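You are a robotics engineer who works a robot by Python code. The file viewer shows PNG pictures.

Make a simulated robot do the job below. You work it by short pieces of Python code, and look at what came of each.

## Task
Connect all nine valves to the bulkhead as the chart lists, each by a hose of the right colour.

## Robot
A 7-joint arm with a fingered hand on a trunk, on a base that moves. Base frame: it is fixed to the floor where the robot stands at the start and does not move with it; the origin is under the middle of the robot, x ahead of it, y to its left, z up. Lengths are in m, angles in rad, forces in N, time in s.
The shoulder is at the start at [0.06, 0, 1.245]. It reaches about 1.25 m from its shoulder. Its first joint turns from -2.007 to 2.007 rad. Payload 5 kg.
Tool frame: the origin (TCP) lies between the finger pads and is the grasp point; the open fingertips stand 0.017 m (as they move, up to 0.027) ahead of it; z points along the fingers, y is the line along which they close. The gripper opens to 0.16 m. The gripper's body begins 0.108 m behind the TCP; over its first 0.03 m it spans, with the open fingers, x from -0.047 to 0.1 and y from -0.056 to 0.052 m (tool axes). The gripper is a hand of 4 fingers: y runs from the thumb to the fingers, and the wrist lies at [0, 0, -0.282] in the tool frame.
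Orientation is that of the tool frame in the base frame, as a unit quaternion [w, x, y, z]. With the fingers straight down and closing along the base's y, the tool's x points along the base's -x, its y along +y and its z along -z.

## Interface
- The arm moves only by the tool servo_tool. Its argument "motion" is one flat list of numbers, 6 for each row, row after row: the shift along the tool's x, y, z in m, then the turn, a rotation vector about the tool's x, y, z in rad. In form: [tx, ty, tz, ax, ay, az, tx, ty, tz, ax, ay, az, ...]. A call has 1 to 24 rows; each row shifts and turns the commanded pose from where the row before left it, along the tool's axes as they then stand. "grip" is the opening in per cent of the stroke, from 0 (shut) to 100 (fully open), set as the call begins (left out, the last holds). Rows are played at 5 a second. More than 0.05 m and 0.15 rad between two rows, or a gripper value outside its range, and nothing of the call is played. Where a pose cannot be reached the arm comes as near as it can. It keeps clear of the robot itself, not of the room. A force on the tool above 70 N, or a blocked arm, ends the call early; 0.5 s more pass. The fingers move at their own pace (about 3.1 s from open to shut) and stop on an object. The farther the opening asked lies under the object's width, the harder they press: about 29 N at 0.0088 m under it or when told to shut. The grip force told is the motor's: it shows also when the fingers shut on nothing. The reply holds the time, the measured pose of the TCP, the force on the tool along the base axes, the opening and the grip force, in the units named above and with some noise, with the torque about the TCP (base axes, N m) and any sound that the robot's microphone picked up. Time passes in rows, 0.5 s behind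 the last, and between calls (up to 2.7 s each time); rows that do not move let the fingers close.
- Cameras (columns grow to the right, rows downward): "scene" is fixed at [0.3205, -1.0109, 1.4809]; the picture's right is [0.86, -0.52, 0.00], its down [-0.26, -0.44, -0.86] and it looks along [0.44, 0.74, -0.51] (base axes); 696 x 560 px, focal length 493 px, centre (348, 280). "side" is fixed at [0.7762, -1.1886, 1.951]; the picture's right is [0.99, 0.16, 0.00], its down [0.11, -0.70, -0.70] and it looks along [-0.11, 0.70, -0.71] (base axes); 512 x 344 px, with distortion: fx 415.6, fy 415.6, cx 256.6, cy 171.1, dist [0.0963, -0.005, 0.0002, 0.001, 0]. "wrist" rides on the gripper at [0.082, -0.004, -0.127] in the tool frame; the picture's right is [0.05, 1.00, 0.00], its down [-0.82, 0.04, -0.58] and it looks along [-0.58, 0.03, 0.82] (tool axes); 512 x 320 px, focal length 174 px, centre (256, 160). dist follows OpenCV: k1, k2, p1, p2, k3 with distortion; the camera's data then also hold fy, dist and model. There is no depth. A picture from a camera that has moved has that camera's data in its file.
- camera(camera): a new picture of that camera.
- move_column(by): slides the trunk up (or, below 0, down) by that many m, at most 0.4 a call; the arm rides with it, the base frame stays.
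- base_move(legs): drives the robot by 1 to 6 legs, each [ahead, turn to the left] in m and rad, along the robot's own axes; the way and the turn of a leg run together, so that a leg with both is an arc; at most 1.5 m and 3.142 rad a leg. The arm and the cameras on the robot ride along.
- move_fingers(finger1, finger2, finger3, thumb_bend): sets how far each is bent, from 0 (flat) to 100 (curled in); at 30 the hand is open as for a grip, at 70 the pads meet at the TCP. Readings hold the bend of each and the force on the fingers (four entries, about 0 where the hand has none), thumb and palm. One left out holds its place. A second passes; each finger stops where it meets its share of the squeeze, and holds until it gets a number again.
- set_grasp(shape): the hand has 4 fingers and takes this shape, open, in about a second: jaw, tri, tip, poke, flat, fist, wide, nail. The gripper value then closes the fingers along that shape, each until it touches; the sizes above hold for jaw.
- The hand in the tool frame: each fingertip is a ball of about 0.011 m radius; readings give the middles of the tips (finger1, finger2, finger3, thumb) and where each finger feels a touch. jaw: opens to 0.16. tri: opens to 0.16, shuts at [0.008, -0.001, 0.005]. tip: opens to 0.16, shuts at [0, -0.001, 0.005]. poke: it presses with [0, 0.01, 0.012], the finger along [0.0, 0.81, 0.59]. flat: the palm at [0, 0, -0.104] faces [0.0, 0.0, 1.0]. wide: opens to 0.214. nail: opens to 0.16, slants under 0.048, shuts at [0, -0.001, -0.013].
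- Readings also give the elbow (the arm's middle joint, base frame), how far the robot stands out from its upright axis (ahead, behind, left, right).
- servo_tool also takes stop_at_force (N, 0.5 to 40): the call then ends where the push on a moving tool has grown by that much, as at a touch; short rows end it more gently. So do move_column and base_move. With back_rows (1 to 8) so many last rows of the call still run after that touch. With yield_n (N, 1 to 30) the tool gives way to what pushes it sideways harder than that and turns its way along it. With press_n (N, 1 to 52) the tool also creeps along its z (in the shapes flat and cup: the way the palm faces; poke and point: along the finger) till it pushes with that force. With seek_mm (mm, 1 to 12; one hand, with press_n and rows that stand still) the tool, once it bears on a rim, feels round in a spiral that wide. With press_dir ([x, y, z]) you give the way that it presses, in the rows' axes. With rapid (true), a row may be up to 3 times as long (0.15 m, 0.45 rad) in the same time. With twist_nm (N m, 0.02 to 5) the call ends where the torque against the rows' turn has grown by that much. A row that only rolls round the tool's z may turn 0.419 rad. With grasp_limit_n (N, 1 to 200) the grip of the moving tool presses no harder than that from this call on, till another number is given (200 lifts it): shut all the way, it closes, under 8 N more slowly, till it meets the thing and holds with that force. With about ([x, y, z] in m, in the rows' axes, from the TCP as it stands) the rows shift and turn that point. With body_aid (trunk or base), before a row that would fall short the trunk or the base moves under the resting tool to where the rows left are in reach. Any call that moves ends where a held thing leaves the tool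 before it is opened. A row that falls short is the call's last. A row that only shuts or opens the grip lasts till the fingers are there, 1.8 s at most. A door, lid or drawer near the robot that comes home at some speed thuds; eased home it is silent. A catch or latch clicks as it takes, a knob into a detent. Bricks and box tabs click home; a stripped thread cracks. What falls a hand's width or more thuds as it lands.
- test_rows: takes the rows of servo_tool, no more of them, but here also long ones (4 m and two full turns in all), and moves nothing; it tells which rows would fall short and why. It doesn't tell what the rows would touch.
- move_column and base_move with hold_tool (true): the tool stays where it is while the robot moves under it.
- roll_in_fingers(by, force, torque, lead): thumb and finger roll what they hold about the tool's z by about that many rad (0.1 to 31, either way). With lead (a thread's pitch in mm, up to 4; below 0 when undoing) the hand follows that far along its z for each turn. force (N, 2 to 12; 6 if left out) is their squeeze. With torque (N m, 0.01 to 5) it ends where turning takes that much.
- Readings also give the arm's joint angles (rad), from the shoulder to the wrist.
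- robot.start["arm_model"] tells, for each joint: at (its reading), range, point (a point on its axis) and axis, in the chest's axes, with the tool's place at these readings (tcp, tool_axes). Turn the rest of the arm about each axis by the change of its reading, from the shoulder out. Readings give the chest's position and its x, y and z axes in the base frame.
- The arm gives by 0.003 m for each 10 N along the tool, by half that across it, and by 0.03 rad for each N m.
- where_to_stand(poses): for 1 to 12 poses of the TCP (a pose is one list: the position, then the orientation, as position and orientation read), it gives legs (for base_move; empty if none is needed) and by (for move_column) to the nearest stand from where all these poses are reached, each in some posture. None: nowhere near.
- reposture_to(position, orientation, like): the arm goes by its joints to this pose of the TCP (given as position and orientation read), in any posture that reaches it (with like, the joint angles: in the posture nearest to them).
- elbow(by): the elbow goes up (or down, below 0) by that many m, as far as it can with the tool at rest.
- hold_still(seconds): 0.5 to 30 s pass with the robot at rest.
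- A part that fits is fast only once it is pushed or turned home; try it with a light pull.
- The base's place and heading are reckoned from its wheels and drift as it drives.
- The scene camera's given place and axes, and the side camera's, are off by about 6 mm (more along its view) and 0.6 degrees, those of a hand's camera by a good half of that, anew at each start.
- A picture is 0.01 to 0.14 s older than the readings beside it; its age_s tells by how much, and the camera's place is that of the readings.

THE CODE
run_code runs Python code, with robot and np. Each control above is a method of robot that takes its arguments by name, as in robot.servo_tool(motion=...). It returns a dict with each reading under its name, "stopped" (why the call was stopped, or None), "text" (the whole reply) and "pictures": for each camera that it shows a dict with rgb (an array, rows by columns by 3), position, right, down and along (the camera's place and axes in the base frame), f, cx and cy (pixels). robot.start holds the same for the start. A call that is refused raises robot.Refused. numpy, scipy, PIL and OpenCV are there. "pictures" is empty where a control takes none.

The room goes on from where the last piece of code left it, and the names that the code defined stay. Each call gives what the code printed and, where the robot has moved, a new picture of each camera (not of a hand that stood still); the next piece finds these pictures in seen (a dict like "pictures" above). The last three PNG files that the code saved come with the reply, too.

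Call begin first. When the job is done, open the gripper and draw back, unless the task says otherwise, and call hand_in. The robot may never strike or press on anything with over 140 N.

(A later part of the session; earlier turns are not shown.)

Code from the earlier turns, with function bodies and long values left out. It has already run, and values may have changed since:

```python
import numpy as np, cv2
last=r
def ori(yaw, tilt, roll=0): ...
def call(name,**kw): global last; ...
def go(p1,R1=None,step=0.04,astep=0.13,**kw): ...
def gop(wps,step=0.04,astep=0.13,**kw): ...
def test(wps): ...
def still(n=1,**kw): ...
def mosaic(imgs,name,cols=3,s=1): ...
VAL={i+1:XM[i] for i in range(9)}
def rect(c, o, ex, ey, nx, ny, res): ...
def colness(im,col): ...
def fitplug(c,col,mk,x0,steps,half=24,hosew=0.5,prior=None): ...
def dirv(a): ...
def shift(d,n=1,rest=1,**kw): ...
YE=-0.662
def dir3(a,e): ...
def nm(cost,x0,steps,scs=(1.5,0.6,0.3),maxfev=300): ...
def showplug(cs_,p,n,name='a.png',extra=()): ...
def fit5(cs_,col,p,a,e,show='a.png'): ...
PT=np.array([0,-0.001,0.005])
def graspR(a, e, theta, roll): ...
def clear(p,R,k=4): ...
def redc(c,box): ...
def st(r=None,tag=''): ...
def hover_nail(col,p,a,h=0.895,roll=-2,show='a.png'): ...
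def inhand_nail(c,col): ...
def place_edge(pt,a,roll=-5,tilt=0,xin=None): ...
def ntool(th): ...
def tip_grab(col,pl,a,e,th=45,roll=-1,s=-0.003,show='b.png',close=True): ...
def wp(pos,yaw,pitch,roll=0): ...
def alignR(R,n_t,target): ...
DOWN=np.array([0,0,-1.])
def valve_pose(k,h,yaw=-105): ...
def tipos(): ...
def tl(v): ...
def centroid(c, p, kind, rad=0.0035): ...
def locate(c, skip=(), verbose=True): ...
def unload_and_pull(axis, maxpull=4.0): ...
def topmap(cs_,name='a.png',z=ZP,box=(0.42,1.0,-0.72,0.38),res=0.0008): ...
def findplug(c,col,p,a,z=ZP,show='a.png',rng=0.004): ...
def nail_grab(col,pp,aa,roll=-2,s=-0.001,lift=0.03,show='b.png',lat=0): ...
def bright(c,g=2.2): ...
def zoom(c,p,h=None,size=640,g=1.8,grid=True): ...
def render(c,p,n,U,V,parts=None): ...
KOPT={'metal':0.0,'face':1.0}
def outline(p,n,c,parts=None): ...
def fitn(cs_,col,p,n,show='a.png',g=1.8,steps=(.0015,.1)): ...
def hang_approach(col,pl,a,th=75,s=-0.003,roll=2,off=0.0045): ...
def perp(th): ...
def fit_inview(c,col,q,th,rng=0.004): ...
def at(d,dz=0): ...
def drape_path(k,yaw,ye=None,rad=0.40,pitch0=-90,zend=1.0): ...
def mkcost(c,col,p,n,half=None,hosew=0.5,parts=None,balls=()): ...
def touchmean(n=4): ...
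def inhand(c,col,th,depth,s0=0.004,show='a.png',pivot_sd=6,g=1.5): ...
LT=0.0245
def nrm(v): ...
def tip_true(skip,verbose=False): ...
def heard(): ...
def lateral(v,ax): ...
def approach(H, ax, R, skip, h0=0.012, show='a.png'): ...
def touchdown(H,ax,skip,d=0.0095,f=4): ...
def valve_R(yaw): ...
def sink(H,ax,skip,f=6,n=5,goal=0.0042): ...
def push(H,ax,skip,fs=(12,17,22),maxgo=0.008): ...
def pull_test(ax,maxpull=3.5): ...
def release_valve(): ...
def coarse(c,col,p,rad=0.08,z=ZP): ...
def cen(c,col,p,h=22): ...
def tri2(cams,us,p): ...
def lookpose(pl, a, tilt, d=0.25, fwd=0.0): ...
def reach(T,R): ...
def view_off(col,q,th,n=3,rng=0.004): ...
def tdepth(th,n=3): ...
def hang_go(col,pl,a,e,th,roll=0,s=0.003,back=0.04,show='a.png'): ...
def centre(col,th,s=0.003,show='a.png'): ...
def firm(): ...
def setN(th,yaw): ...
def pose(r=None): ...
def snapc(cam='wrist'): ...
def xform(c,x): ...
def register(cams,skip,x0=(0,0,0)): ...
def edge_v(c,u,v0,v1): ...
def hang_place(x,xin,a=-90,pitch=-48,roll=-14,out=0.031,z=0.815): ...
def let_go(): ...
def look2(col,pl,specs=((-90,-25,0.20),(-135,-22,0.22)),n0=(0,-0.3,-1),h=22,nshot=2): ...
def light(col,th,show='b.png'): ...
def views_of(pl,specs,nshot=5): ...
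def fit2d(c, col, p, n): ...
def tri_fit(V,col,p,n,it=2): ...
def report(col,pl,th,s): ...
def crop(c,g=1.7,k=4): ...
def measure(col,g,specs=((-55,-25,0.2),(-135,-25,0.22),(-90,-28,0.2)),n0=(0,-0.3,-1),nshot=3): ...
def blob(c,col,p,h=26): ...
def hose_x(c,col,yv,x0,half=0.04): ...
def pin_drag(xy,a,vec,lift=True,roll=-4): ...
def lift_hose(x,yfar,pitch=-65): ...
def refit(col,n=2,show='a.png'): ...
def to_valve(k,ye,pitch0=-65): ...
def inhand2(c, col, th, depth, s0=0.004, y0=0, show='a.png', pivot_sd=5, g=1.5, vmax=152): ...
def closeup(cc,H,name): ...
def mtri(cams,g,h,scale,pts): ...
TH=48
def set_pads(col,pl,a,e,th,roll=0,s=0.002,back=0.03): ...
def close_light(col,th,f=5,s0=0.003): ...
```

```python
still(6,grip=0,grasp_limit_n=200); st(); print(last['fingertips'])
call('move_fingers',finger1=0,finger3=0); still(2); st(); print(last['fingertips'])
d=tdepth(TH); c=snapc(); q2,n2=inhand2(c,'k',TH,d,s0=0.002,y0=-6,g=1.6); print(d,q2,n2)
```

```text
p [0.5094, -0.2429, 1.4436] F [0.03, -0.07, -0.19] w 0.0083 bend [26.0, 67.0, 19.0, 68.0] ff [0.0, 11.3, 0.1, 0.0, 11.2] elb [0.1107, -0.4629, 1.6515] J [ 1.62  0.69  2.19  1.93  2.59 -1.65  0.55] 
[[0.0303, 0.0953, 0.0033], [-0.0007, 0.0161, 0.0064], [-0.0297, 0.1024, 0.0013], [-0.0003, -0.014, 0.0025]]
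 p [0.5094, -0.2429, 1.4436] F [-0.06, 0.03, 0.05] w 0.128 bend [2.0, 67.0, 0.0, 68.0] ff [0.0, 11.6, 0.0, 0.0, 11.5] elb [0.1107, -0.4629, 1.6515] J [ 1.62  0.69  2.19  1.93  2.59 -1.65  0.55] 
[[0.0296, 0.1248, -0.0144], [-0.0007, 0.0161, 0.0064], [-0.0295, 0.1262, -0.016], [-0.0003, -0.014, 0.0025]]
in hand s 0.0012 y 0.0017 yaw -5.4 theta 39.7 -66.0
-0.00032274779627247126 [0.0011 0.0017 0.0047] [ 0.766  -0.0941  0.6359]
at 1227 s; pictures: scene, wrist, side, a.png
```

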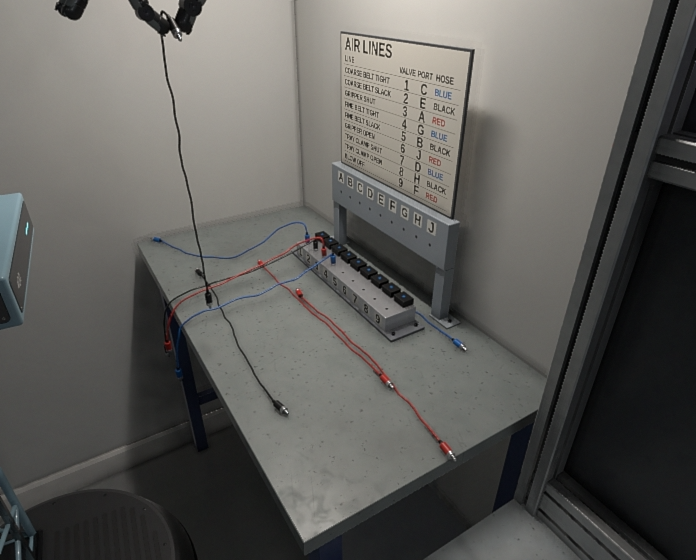

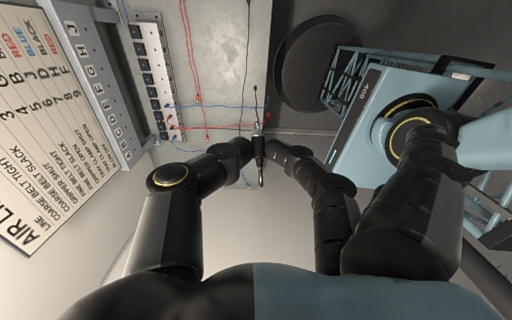

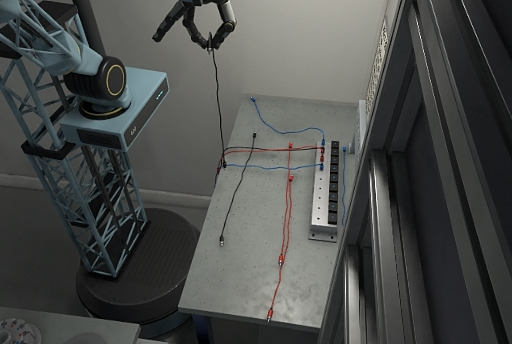

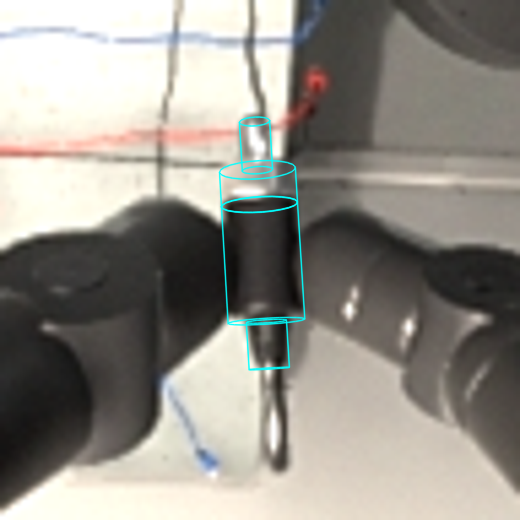

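```python
Q,N=q2,n2
def side_show(col,pos=(0.56,-0.50,1.39),yaw=-150,g=1.6):
    pitch=-TH
    w=wp(pos,yaw,pitch); go(*w,step=0.018,astep=0.08); still(3)
    c=snapc(); cs=snapc('scene'); cd=snapc('side'); P=c['tcp']+c['Rt']@Q; n=c['Rt']@N
    p2,n2,f=fitn([cs],col,P,n,show=None); nt=c['Rt'].T@n2; 
    print('scene fit: theta %.1f yaw %.1f'%(np.degrees(np.arctan2(nt[2],nt[0])),np.degrees(np.arcsin(nt[1]))),c['Rt'].T@(p2-P))
    showplug([bright(cs,g),bright(cd,g),bright(c,g)],P,n,'a.png'); return c,cs
c,cs=side_show('k')
```

```text
scene fit: theta 36.9 yaw 7.1 [-0.0028  0.0012  0.0008]
at 1232 s; pictures: scene, wrist, side, a.png
```

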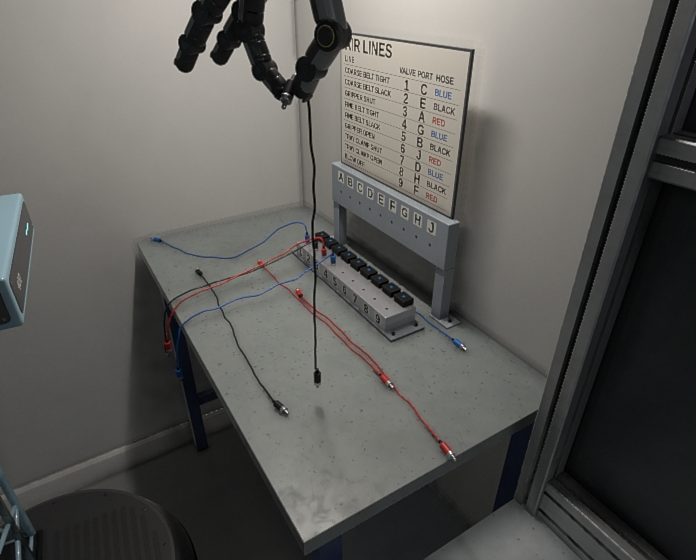

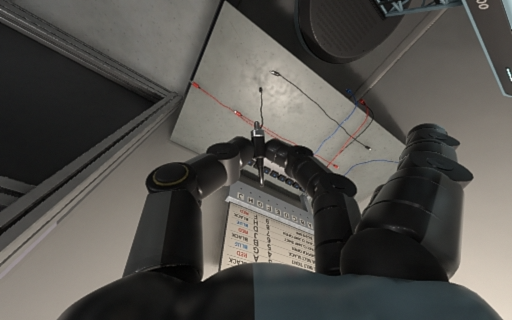

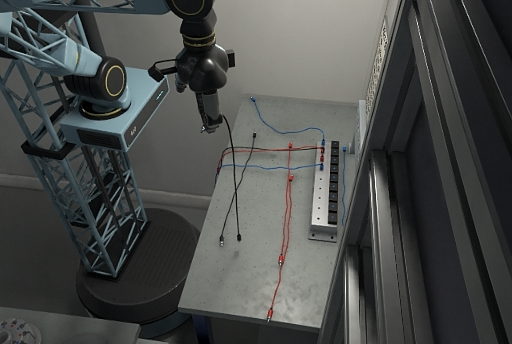

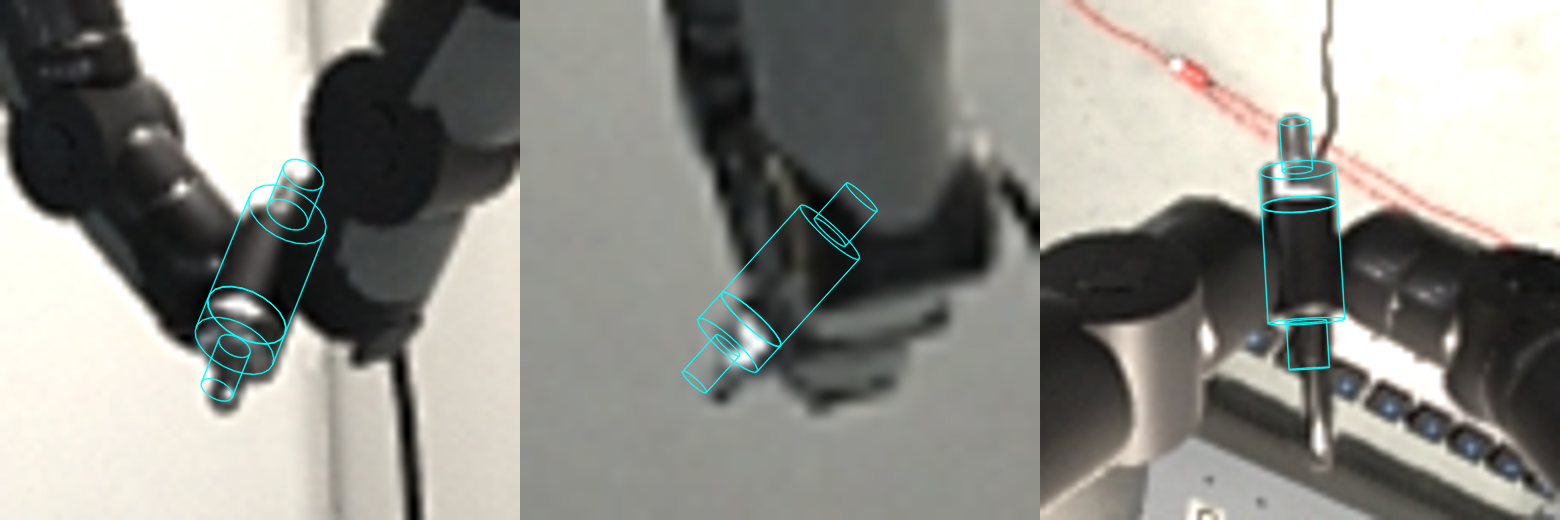

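```python
TH=43; N=setN(43,-5); Q=np.array([0.0009,0.0017,0.0052]); yaw=-100
for y in (-90,-100,-110): print(y,clear(*valve_pose(5,-0.008,yaw=y),7)[1:])
go(*wp((0.52,-0.28,1.42),yaw,-45),step=0.018,astep=0.08)
if to_valve(5,-0.175,pitch0=-45):
    Rv=valve_R(yaw); H=VAL[5]; skip=(0,1,2,3,4)
    go(H+[0,0,0.012]-Rv@(Q+LT*N),Rv,step=0.01); still(1); st()
    d=tdepth(TH); c=snapc(); q2,n2=inhand2(c,'k',TH,d,s0=0.002,y0=-5,g=1.6); print(d,q2,n2)
    mosaic([crop(c,1.6,7)],'b.png',cols=1)
```

```text
-90 [(-0.0051, 'thm', 'coil'), (0.0016, 'thd', 'coil'), (0.0039, 'th', 'block'), (0.0092, 'f2', 'block'), (0.0109, 'thm', 'block'), (0.0144, 'cam', 'coil')]
-100 [(-0.0051, 'thm', 'coil'), (0.0016, 'thd', 'coil'), (0.0039, 'th', 'block'), (0.0091, 'f2', 'block'), (0.0109, 'thm', 'block'), (0.0171, 'thp', 'coil')]
-110 [(-0.0051, 'thm', 'coil'), (0.0016, 'thd', 'coil'), (0.0039, 'th', 'block'), (0.0091, 'f2', 'block'), (0.0109, 'thm', 'block'), (0.0171, 'thp', 'coil')]
every row is in reach [(0.0016, 'thd', 'coil'), (0.0039, 'th', 'block'), (0.0091, 'f2', 'block'), (0.0109, 'thm', 'block')]
 p [0.8412, -0.1411, 0.9678] F [0.17, 0.47, -0.07] w 0.1274 bend [2.0, 67.0, 0.0, 69.0] ff [0.0, 11.5, 0.1, 0.0, 11.4] elb [0.4203, -0.562, 1.2321] J [ 0.92  1.6   1.41  1.59  2.3  -0.97  0.5 ] 
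 p [0.8429, -0.1397, 0.9378] F [0.11, 0.38, -0.54] w 0.1274 bend [2.0, 67.0, 0.0, 69.0] ff [0.0, 11.6, 0.1, 0.0, 11.5] elb [0.4246, -0.5582, 1.2152] J [ 0.91  1.63  1.39  1.57  2.29 -0.96  0.48] 
in hand s 0.0009 y 0.0016 yaw -6.2 theta 39.4 -66.4
0.0005778254894700536 [0.0003 0.0016 0.0052] [ 0.7687 -0.1074  0.6306]
at 1258 s; pictures: scene, wrist, side, a.png, b.png
```

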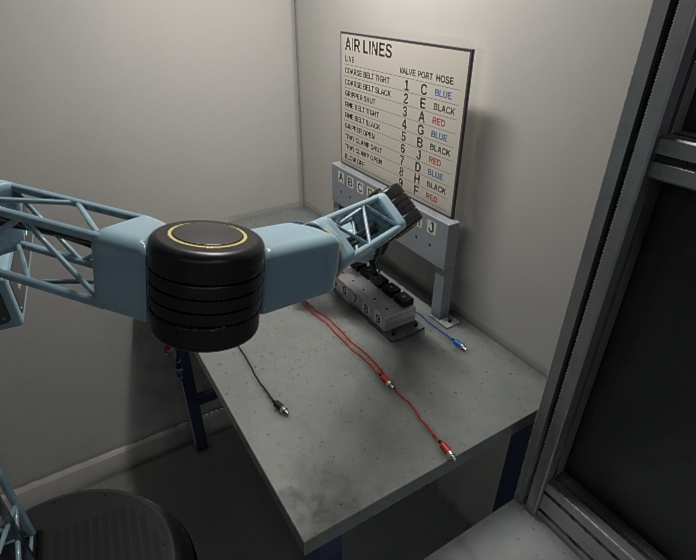

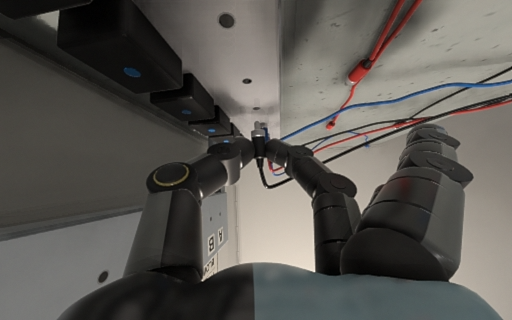

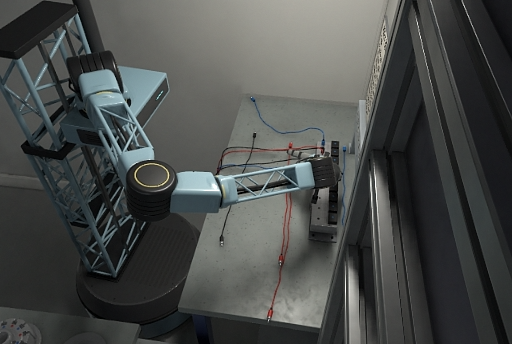

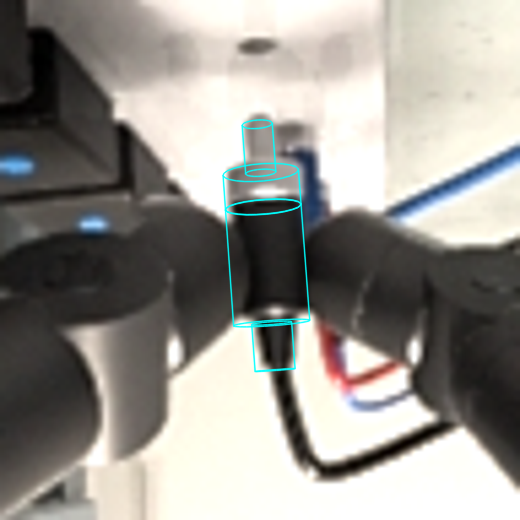

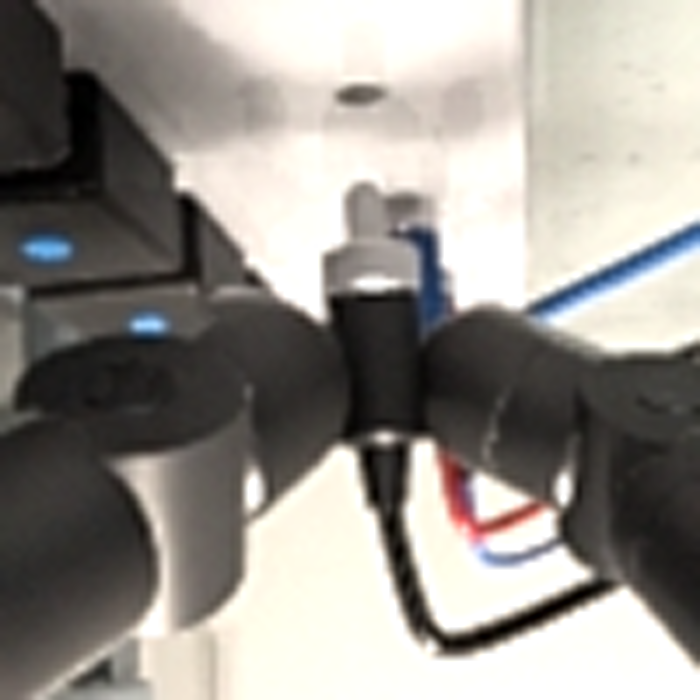

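```python
TH=41; Q=q2+0.0005*n2+[0,0.0002,0]; N=setN(41,-5.5); Rv=valve_R(yaw)
approach(H,DOWN,Rv,skip,h0=0.009)
r=touchdown(H,DOWN,skip)
d_,le,cc=sink(H,DOWN,skip,f=5,n=3,goal=0.002)
closeup(cc,H,'b.png'); print(last.get('touch'))
```

```text
locate err [-0.0003  0.0021  0.0002  0.0011 -0.0014 -0.    ] [(5, 0.2), (6, 0.1), (22, 0.1), (23, 0.0), (24, 0.0)]
  gap 0.0096 lateral [-0.0004  0.0028  0.    ]
  gap 0.0060 lateral [-0.0006  0.0008  0.    ]
  gap 0.0031 lateral [-0.0001 -0.      0.    ]
STOPPED stopped in row 7: the force on the tool changed by as much as was asked; the commanded pose now lies on the row's line, as far along as the tool got
  depth 0.0021 lateral [ 0.0002 -0.0002  0.    ] F [-0.69, 0.68, 0.08]
  depth 0.0026 lat [ 0.0002 -0.0006  0.    ] F [-0.5   1.05  4.22] ff 12.5 False
[None, [-0.0002, 0.0089, 0.0056], None, [0.0001, -0.0031, 0.0037]]
at 1265 s; pictures: scene, wrist, side, a.png, b.png
```

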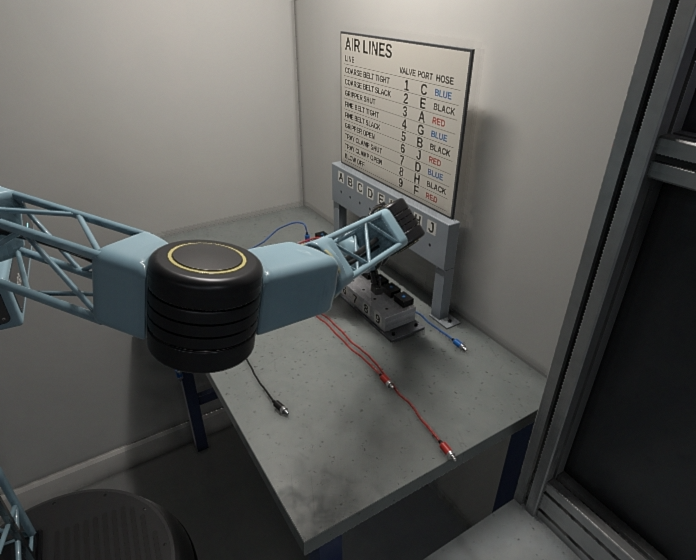

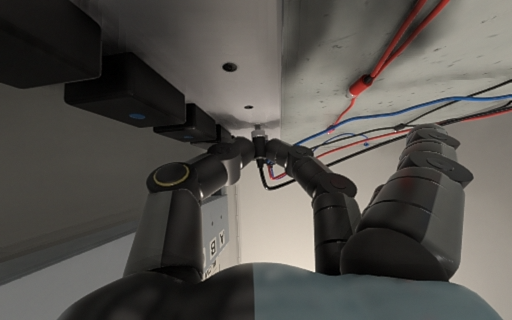

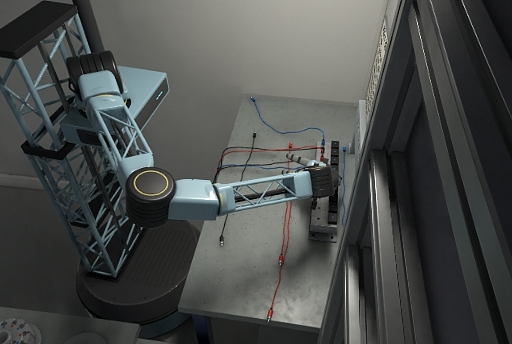

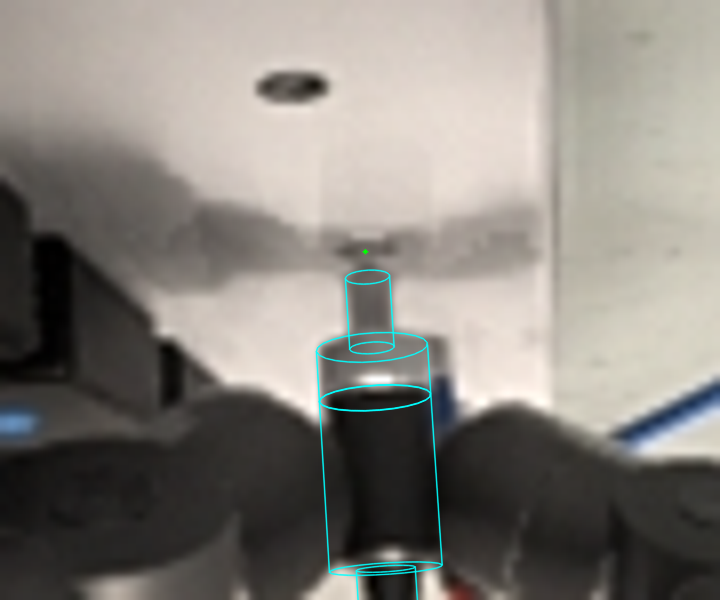

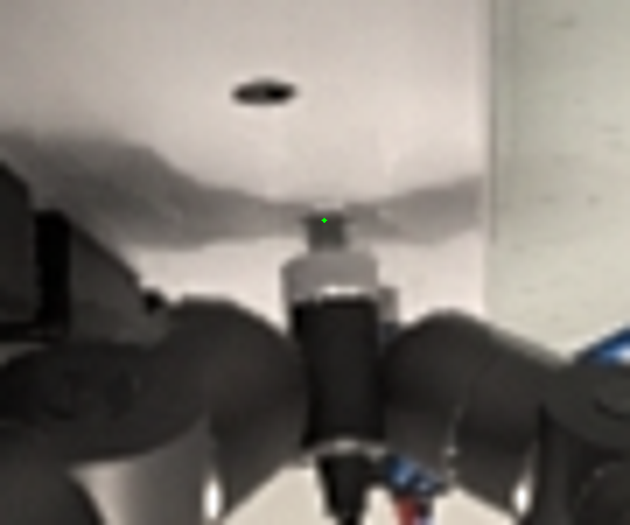

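```python
ok=push(H,DOWN,skip,fs=(12,16,19)); print(ok,last.get('touch'))
tp,cc=tip_true(skip); print((tp-H)@DOWN,lateral(tp-H,DOWN)); closeup(cc,H,'b.png')
if ok: held=pull_test(DOWN)
```

```text
push 12 gone 0.0031 [-0.9, 1.4, 9.7] ff 13.0 12.6  
  push 16 gone 0.0049 [-0.4, 1.0, 12.0] ff 13.1 15.5 SNAP 
True [None, [0.0004, 0.0092, 0.0057], None, [0.0007, -0.0058, 0.0043]]
0.008442728832207536 [-0.0001 -0.0005  0.    ]
  pull (push N, back m): [(2.3, -0.0007), (-1.8, -0.0004), (-4.4, -0.0002)] HELD
at 1271 s; pictures: scene, wrist, side, b.png
```

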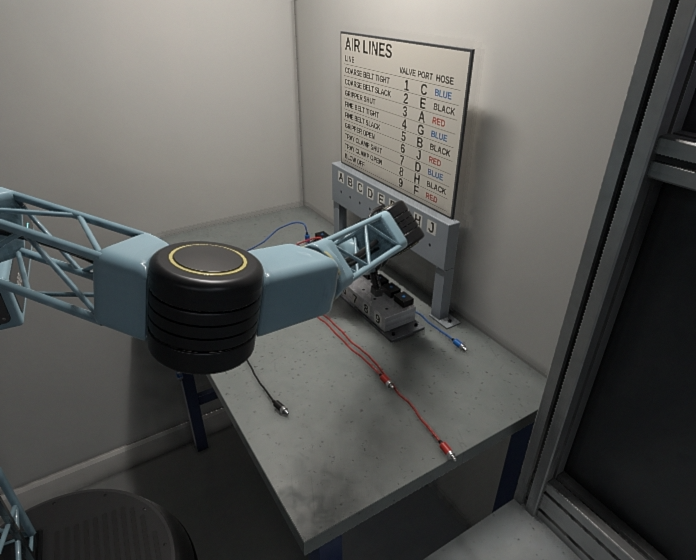

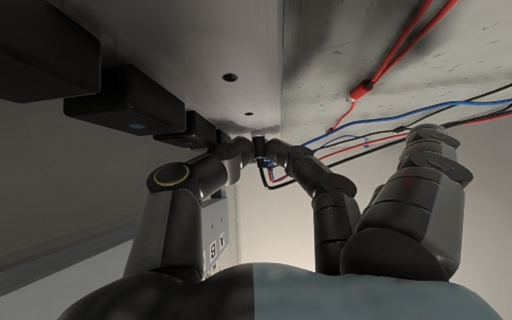

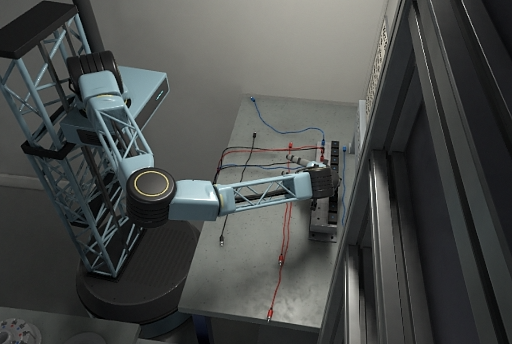

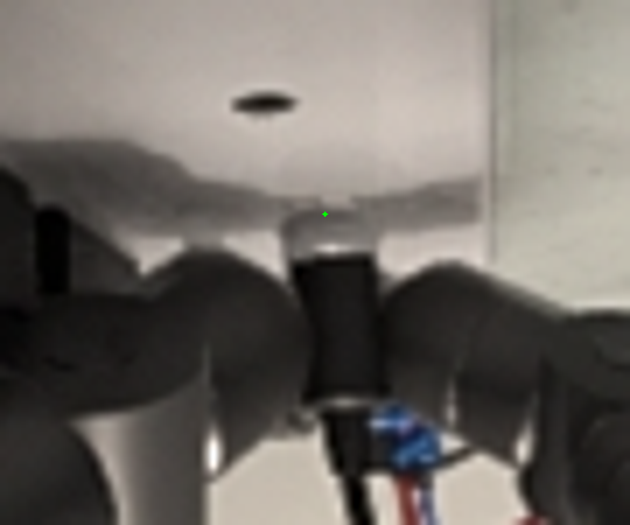

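```python
release_valve()
go((0.68,-0.52,1.05),ori(-90,5)); call('set_grasp',shape='nail'); still(6,grip=15); st()
c=snapc(); cs=snapc('scene'); cd=snapc('side'); topmap([cs,cd],'c.png',res=0.0015)
p=coarse(c,'r',(0.727,-0.645),rad=0.05); print(p)
pp,aa=hover_nail('r',p,-95)
c=nail_grab('r',pp,aa); xin=inhand_nail(c,'r'); print(xin)
```

```text
open [0.1, 0.0, 0.0, 0.0, 7.0, 0.0] [-5.14, 0.4, 3.71]
 p [0.7657, -0.2342, 1.0495] F [-0.4, -0.1, 0.6] w 0.1375 bend [0.0, 63.0, 0.0, 68.0] ff [0.0, 0.0, 0.0, 0.0, 0.0] elb [0.3206, -0.6242, 1.264] J [ 1.15  1.54  1.5   1.72  2.4  -1.09  0.46] 
 p [0.6838, -0.517, 1.0499] F [0.08, -0.02, 0.04] w 0.0228 bend [1.0, 70.0, 1.0, 55.0] ff [0.0, 0.0, 0.0, 0.0, 0.0] elb [0.2561, -0.5983, 1.4667] J [ 1.27  1.12  1.32  1.82  1.89 -1.27  0.36] 
[ 0.7268 -0.6472  0.858 ]
plug [ 0.726  -0.6486  0.858 ] -95.66849040876899 -112.97451991447272
refit [0.0007 0.0008 0.    ] down at [-0.0006  0.0004 -0.0003] [1.5, 0.3, 3.0]
up p [0.7271, -0.6423, 0.8774] F [-0.25, -0.12, -0.16] w 0.0064 bend [26.0, 74.0, 26.0, 58.0] ff [0.1, 6.1, 0.0, 0.1, 6.2] elb [0.3036, -0.6289, 1.3216] J [ 1.18  1.41  1.14  1.4   1.82 -1.22  0.15] 
[ 0.0004 -0.0024 -1.1924]
at 1298 s; pictures: scene, wrist, side, c.png, a.png, b.png
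```

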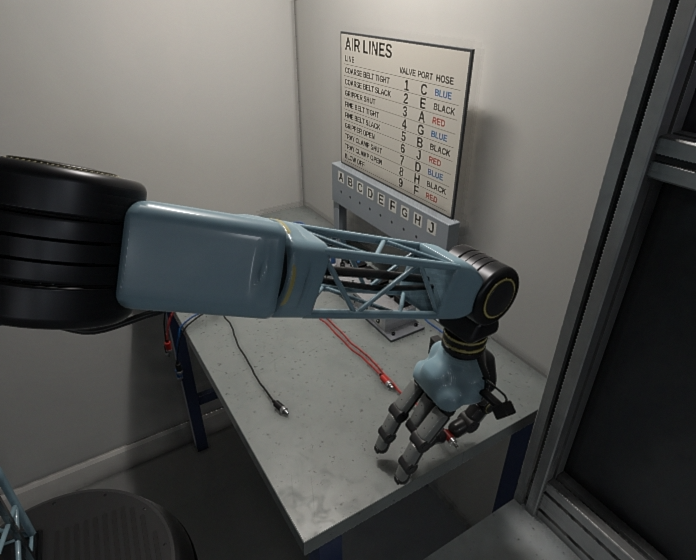

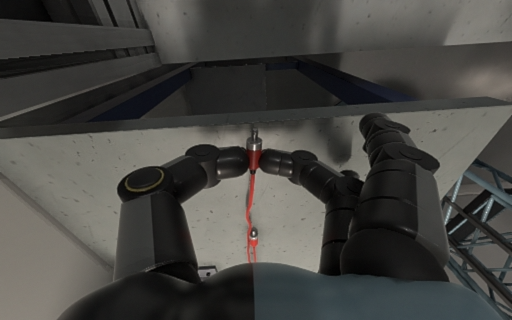

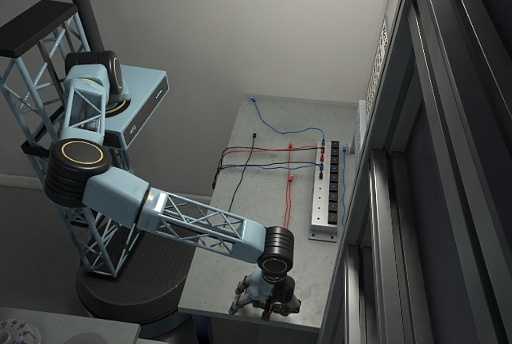

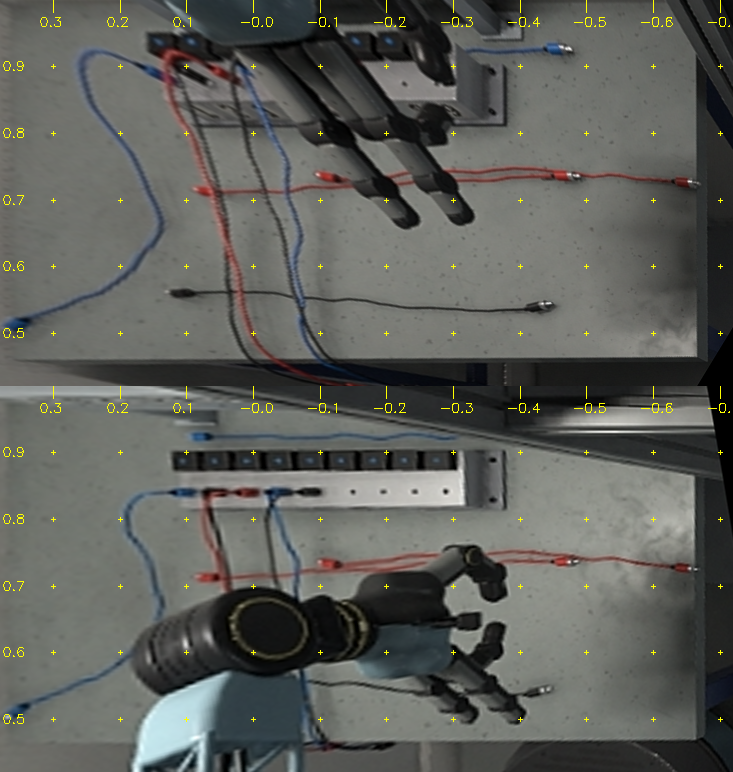

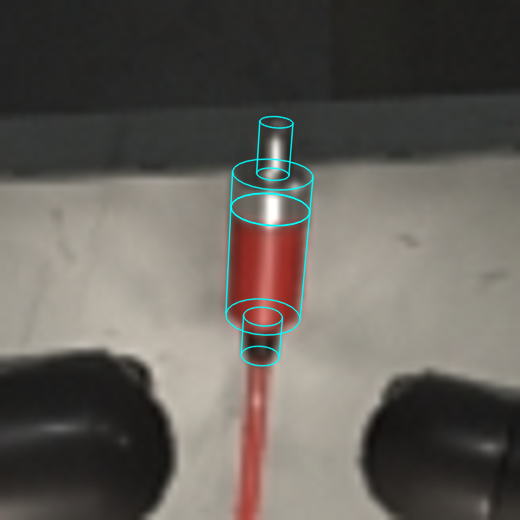

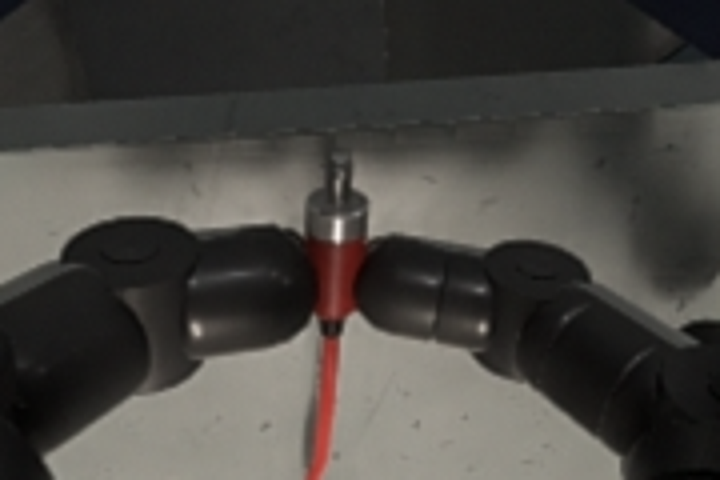

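```python
gop([(np.array([0.725,-0.635,1.02]),ori(-96,0,-2)),(np.array([0.56,-0.63,1.0]),ori(-104,0,-2)),(np.array([0.553,-0.645,0.90]),ori(-104,0,-2))],step=0.018)
c=snapc(); xin=inhand_nail(c,'r'); print(xin)
c1=place_edge((0.548,YE-0.0235,0.852),-101,roll=-3,tilt=-8,xin=xin)
p0,R0=pose(); go(p0+[0,-0.012,0.03],R0,step=0.012); call('set_grasp',shape='tip'); still(4,grip=17)
g=np.array([0.548,-0.683,0.844])
p_,n_,V=measure('r',g,specs=((-65,-20,0.2),(-135,-20,0.2),(-100,-15,0.19)),n0=dir3(-102,-25),nshot=1)
```

```text
[ 0.0008 -0.0022  0.2881]
STOPPED stopped in row 7: the force on the tool changed by as much as was asked; the commanded pose now lies on the row's line, as far along as the tool got
place err [0.0011 0.0001 0.0045]
 p [0.5512, -0.6797, 0.8488] F [-0.85, 0.25, 0.71] w 0.0059 bend [26.0, 74.0, 25.0, 58.0] ff [0.0, 6.5, 1.2, 0.0, 6.6] elb [0.1416, -0.6614, 1.319] J [ 1.52  1.41  1.14  1.63  1.87 -1.17  0.09] 
open p [0.5516, -0.6798, 0.8482] F [-0.06, 0.02, 0.04] w 0.0233 bend [1.0, 70.0, 4.0, 54.0] ff [0.0, 0.0, 0.0, 0.0, 0.0] elb [0.1416, -0.6614, 1.319] J [ 1.52  1.41  1.14  1.63  1.87 -1.17  0.09] 
view -65 -20 d 0.20 err [-0.0005  0.0008  0.0006]
view -135 -20 d 0.20 err [-0.0001 -0.0009 -0.    ]
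view -100 -15 d 0.19 err [-0.0003  0.0001  0.0006]
   sd [0. 0.]
   sd [0. 0.]
   sd [0. 0.]
tri [ 0.5594 -0.6878  0.8303] res [0.0009 0.0004 0.0005]
   sd [0. 0.]
   sd [0. 0.]
   sd [0. 0.]
tri [ 0.5597 -0.6866  0.8305] res [0.0008 0.0004 0.0005]
[ 0.5597 -0.6866  0.8305] [-0.2092 -0.6796 -0.7031] az -107.1 el -44.7
at 1325 s; pictures: scene, wrist, side, a.png
```

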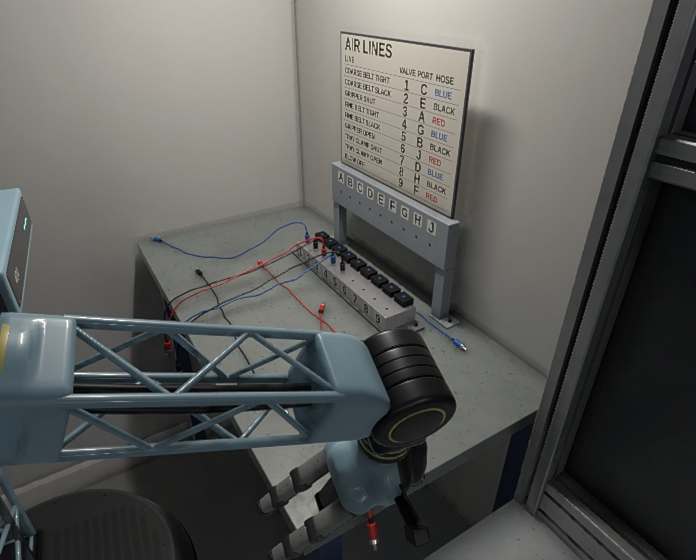

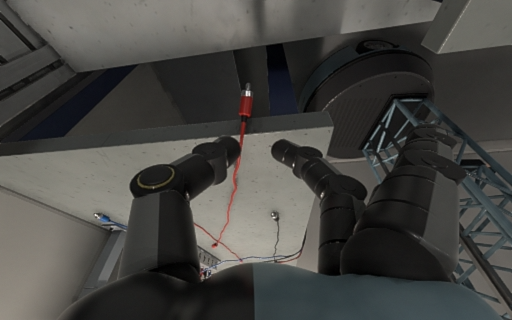

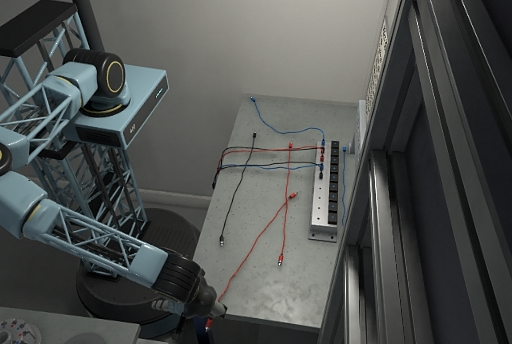

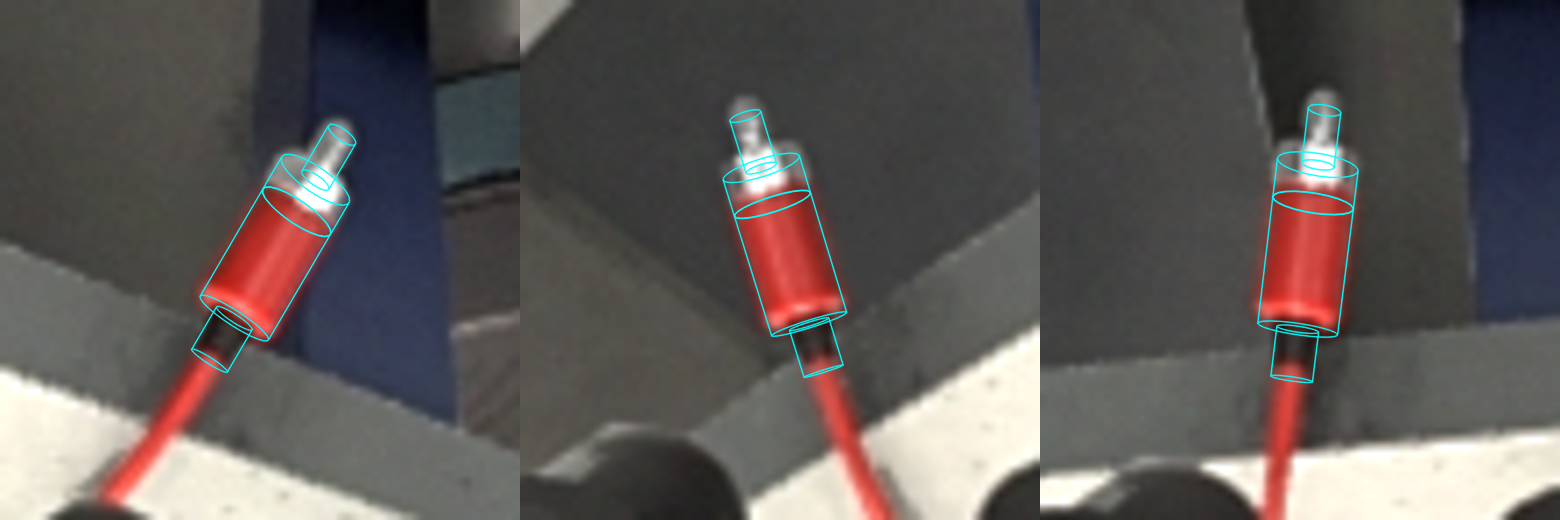

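```python
pl=p_.copy(); TH=52; s=0.002
best=None
for roll in (-20,-15,-10,-5,0):
    R=graspR(-107,-45,TH,roll); T=pl-s*dir3(-107,-45)-R@PT; cl=clear(T,R,2); print(roll,cl)
    if best is None or cl[0][0]>best[0]: best=(cl[0][0],roll)
c=set_pads('r',pl,-107,-45,TH,roll=best[1],s=s)
d,Q,N=close_light('r',TH,f=8)
```

```text
-20 [(0.009, 'thd', 'table'), (0.0098, 'f2d', 'table')]
-15 [(0.0063, 'f2d', 'table'), (0.0078, 'f2m', 'table')]
-10 [(0.0027, 'f2d', 'table'), (0.0056, 'f2m', 'table')]
-5 [(-0.0009, 'f2d', 'table'), (0.0034, 'f2m', 'table')]
0 [(-0.0043, 'f2d', 'table'), (0.0012, 'f2m', 'table')]
clear [(0.009, 'thd', 'table'), (0.0098, 'f2d', 'table'), (0.01, 'f2m', 'table')] reach 0.730
  predicted axial 0.0014 lat -0.0009 depth -0.0004 | seen-minus-predicted axial -0.0009 lat 0.0008 yaw 0.5 w 0.0277 [0.1, 0.0, 0.0, 0.0, 0.1, 0.0] None
 p [0.5646, -0.6808, 0.8371] F [-0.36, -0.11, 0.4] w 0.1165 bend [13.0, 69.0, 11.0, 67.0] ff [0.0, 6.5, 0.0, 0.0, 6.6] elb [0.2355, -0.644, 1.3461] J [ 1.31  1.34  1.    1.61  1.76 -1.26  0.12] 
depth 3.591381636432922e-05
in hand s 0.0028 y -0.0014 yaw -0.3 theta 49.9 -204.4
at 1334 s; pictures: scene, wrist, side, a.png, b.png
```

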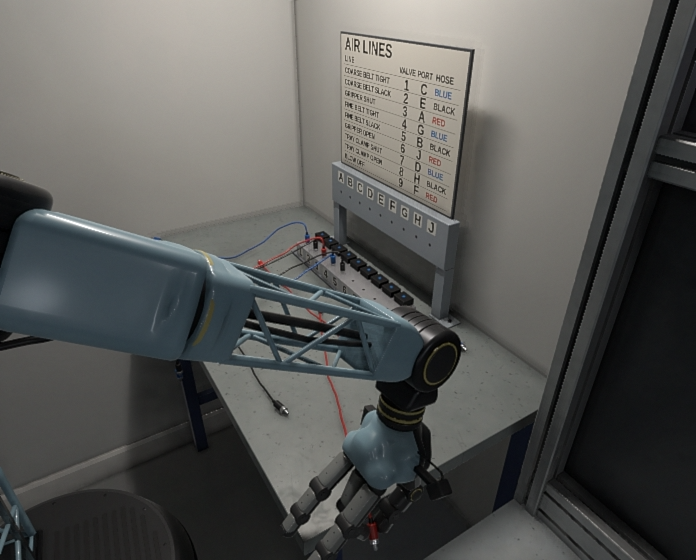

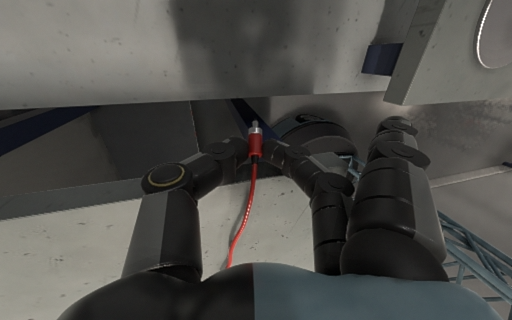

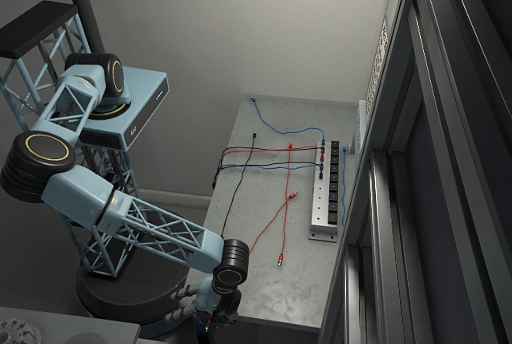

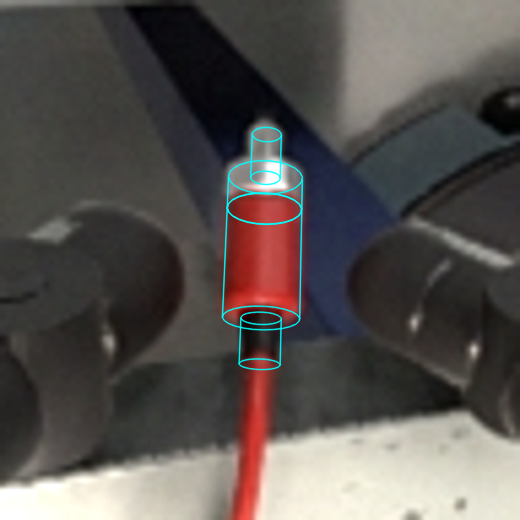

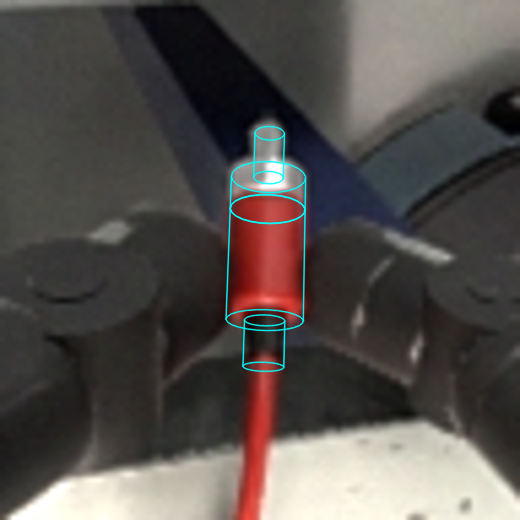

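```python
shift([0,-0.008,0.03],n=4,rest=0); shift([0,0,0.04],n=2)
still(3,grip=0,grasp_limit_n=12); firm()
W=[wp((0.58,-0.62,1.08),-100,-55),wp((0.62,-0.50,1.24),-95,-52),wp((0.67,-0.36,1.37),-90,-52),wp((0.66,-0.33,1.44),-90,-52)]
print(test(W).split('\n')[0]); gop(W,step=0.025); still(2); st()
Q,N=refit('r',n=1)
```

```text
firm p [0.5636, -0.6884, 0.9066] F [-0.17, 0.17, 0.07] w 0.1211 bend [9.0, 69.0, 0.0, 67.0] ff [0.0, 26.7, 0.1, 0.1, 26.7] elb [0.2213, -0.6371, 1.3876] J [ 1.34  1.26  1.06  1.62  1.82 -1.32  0.09] 
every row is in reach
 p [0.6623, -0.3226, 1.4489] F [-0.19, 0.12, -0.51] w 0.1211 bend [9.0, 69.0, 0.0, 67.0] ff [0.0, 26.5, 0.0, 0.1, 26.4] elb [0.2282, -0.455, 1.6544] J [ 1.27  0.67  1.73  1.58  2.48 -1.66  0.35] 
in hand s 0.0027 y -0.0014 yaw -1.3 theta 48.9 -195.6
depth -0.0004794583810453342 [ 0.0021 -0.0014  0.0059] [ 0.6575 -0.0231  0.7531]
at 1353 s; pictures: scene, wrist, side, a.png
```

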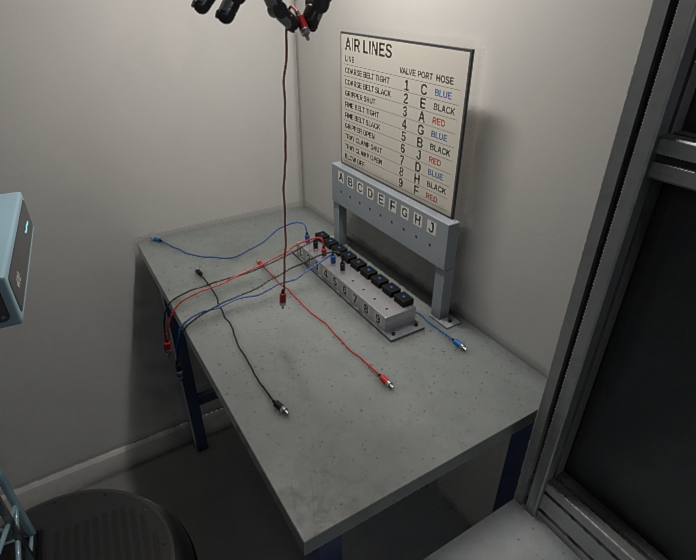

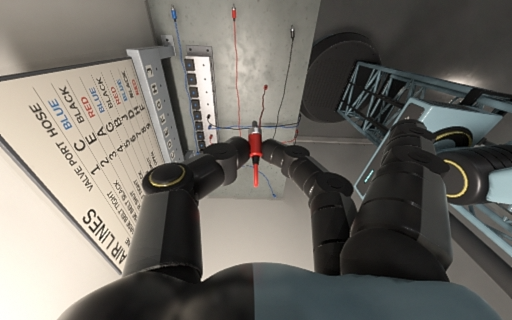

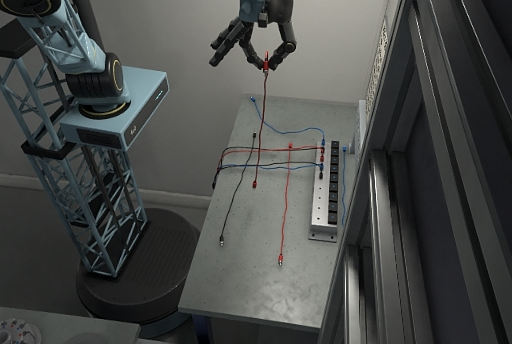

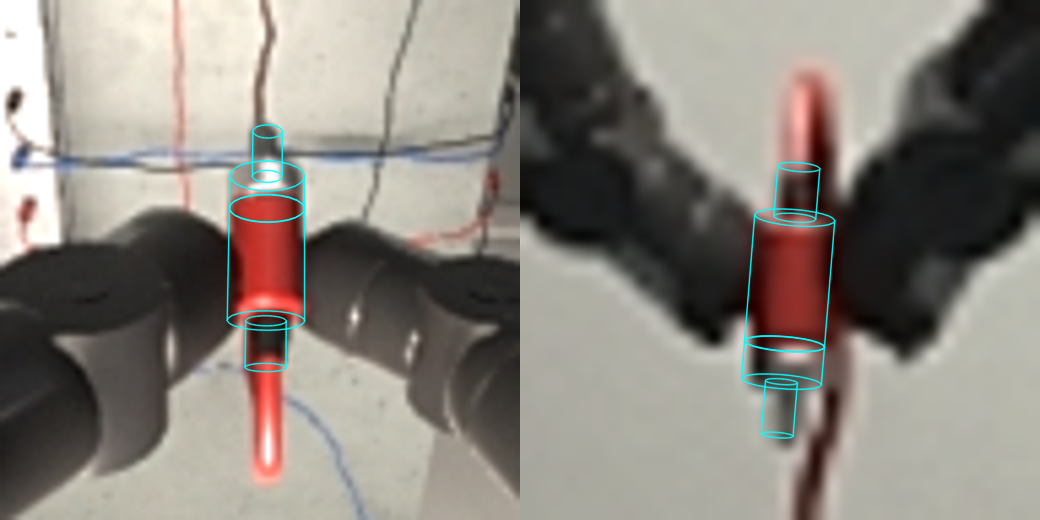

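```python
def drape2(k,yaw,ye,pitch0,rad=0.395):
    W=[]
    for ang in (-5,10,25,40,55,66):
        f=max(ang,0)/66; t=np.radians(ang)
        W.append(wp((0.464+rad*np.sin(t),ye,0.851+rad*np.cos(t)),yaw,pitch0+(-90-pitch0)*f))
    W.append(wp((0.836,ye,0.985),yaw,-90)); return W
def to_valve(k,ye,pitch0=-65):
    W=[wp((0.425,ye,1.43),yaw,pitch0)]+drape2(k,yaw,ye,pitch0)
    Tv,Rv=valve_pose(k,0.04,yaw=yaw); t=test(W+[(Tv,Rv)]); print(t.split('\n')[0],min(clear(*w,1) for w in W))
    if 'every row' not in t: return False
    go(*W[0],step=0.015); still(8); gop(W[1:],step=0.02); go(Tv,Rv,step=0.012); still(1); st(); return True
call('move_fingers',finger1=0,finger3=0)
TH=50; N=setN(50,-1.5); yaw=-97
if to_valve(6,-0.235,pitch0=-52):
    Rv=valve_R(yaw); H=VAL[6]; skip=(0,1,2,3,4,5)
    go(H+[0,0,0.012]-Rv@(Q+LT*N),Rv,step=0.01); still(1); st()
    d=tdepth(TH); c=snapc(); q2,n2=inhand2(c,'r',TH,d,s0=0.003,y0=-2,g=1.6); print(d,q2,n2)
```

```text
every row is in reach [(0.0328, 'thp', 'bulk')]
 p [0.839, -0.1825, 0.9681] F [-0.4, -0.13, -0.09] w 0.1317 bend [0.0, 69.0, 0.0, 67.0] ff [0.0, 26.8, 0.1, 0.1, 26.7] elb [0.4128, -0.5715, 1.2308] J [ 0.94  1.61  1.47  1.58  2.14 -1.09  0.51] 
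 p [0.8384, -0.1837, 0.941] F [-0.06, -0.37, -0.06] w 0.1317 bend [0.0, 69.0, 0.0, 67.0] ff [0.1, 26.8, 0.1, 0.1, 26.8] elb [0.412, -0.5676, 1.2172] J [ 0.94  1.64  1.45  1.57  2.13 -1.07  0.48] 
in hand s 0.0026 y -0.0017 yaw 1.1 theta 51.1 -135.2
0.00025086279264871015 [ 0.0015 -0.0017  0.0064] [0.6277 0.0194 0.7782]
at 1377 s; pictures: scene, wrist, side, a.png
```

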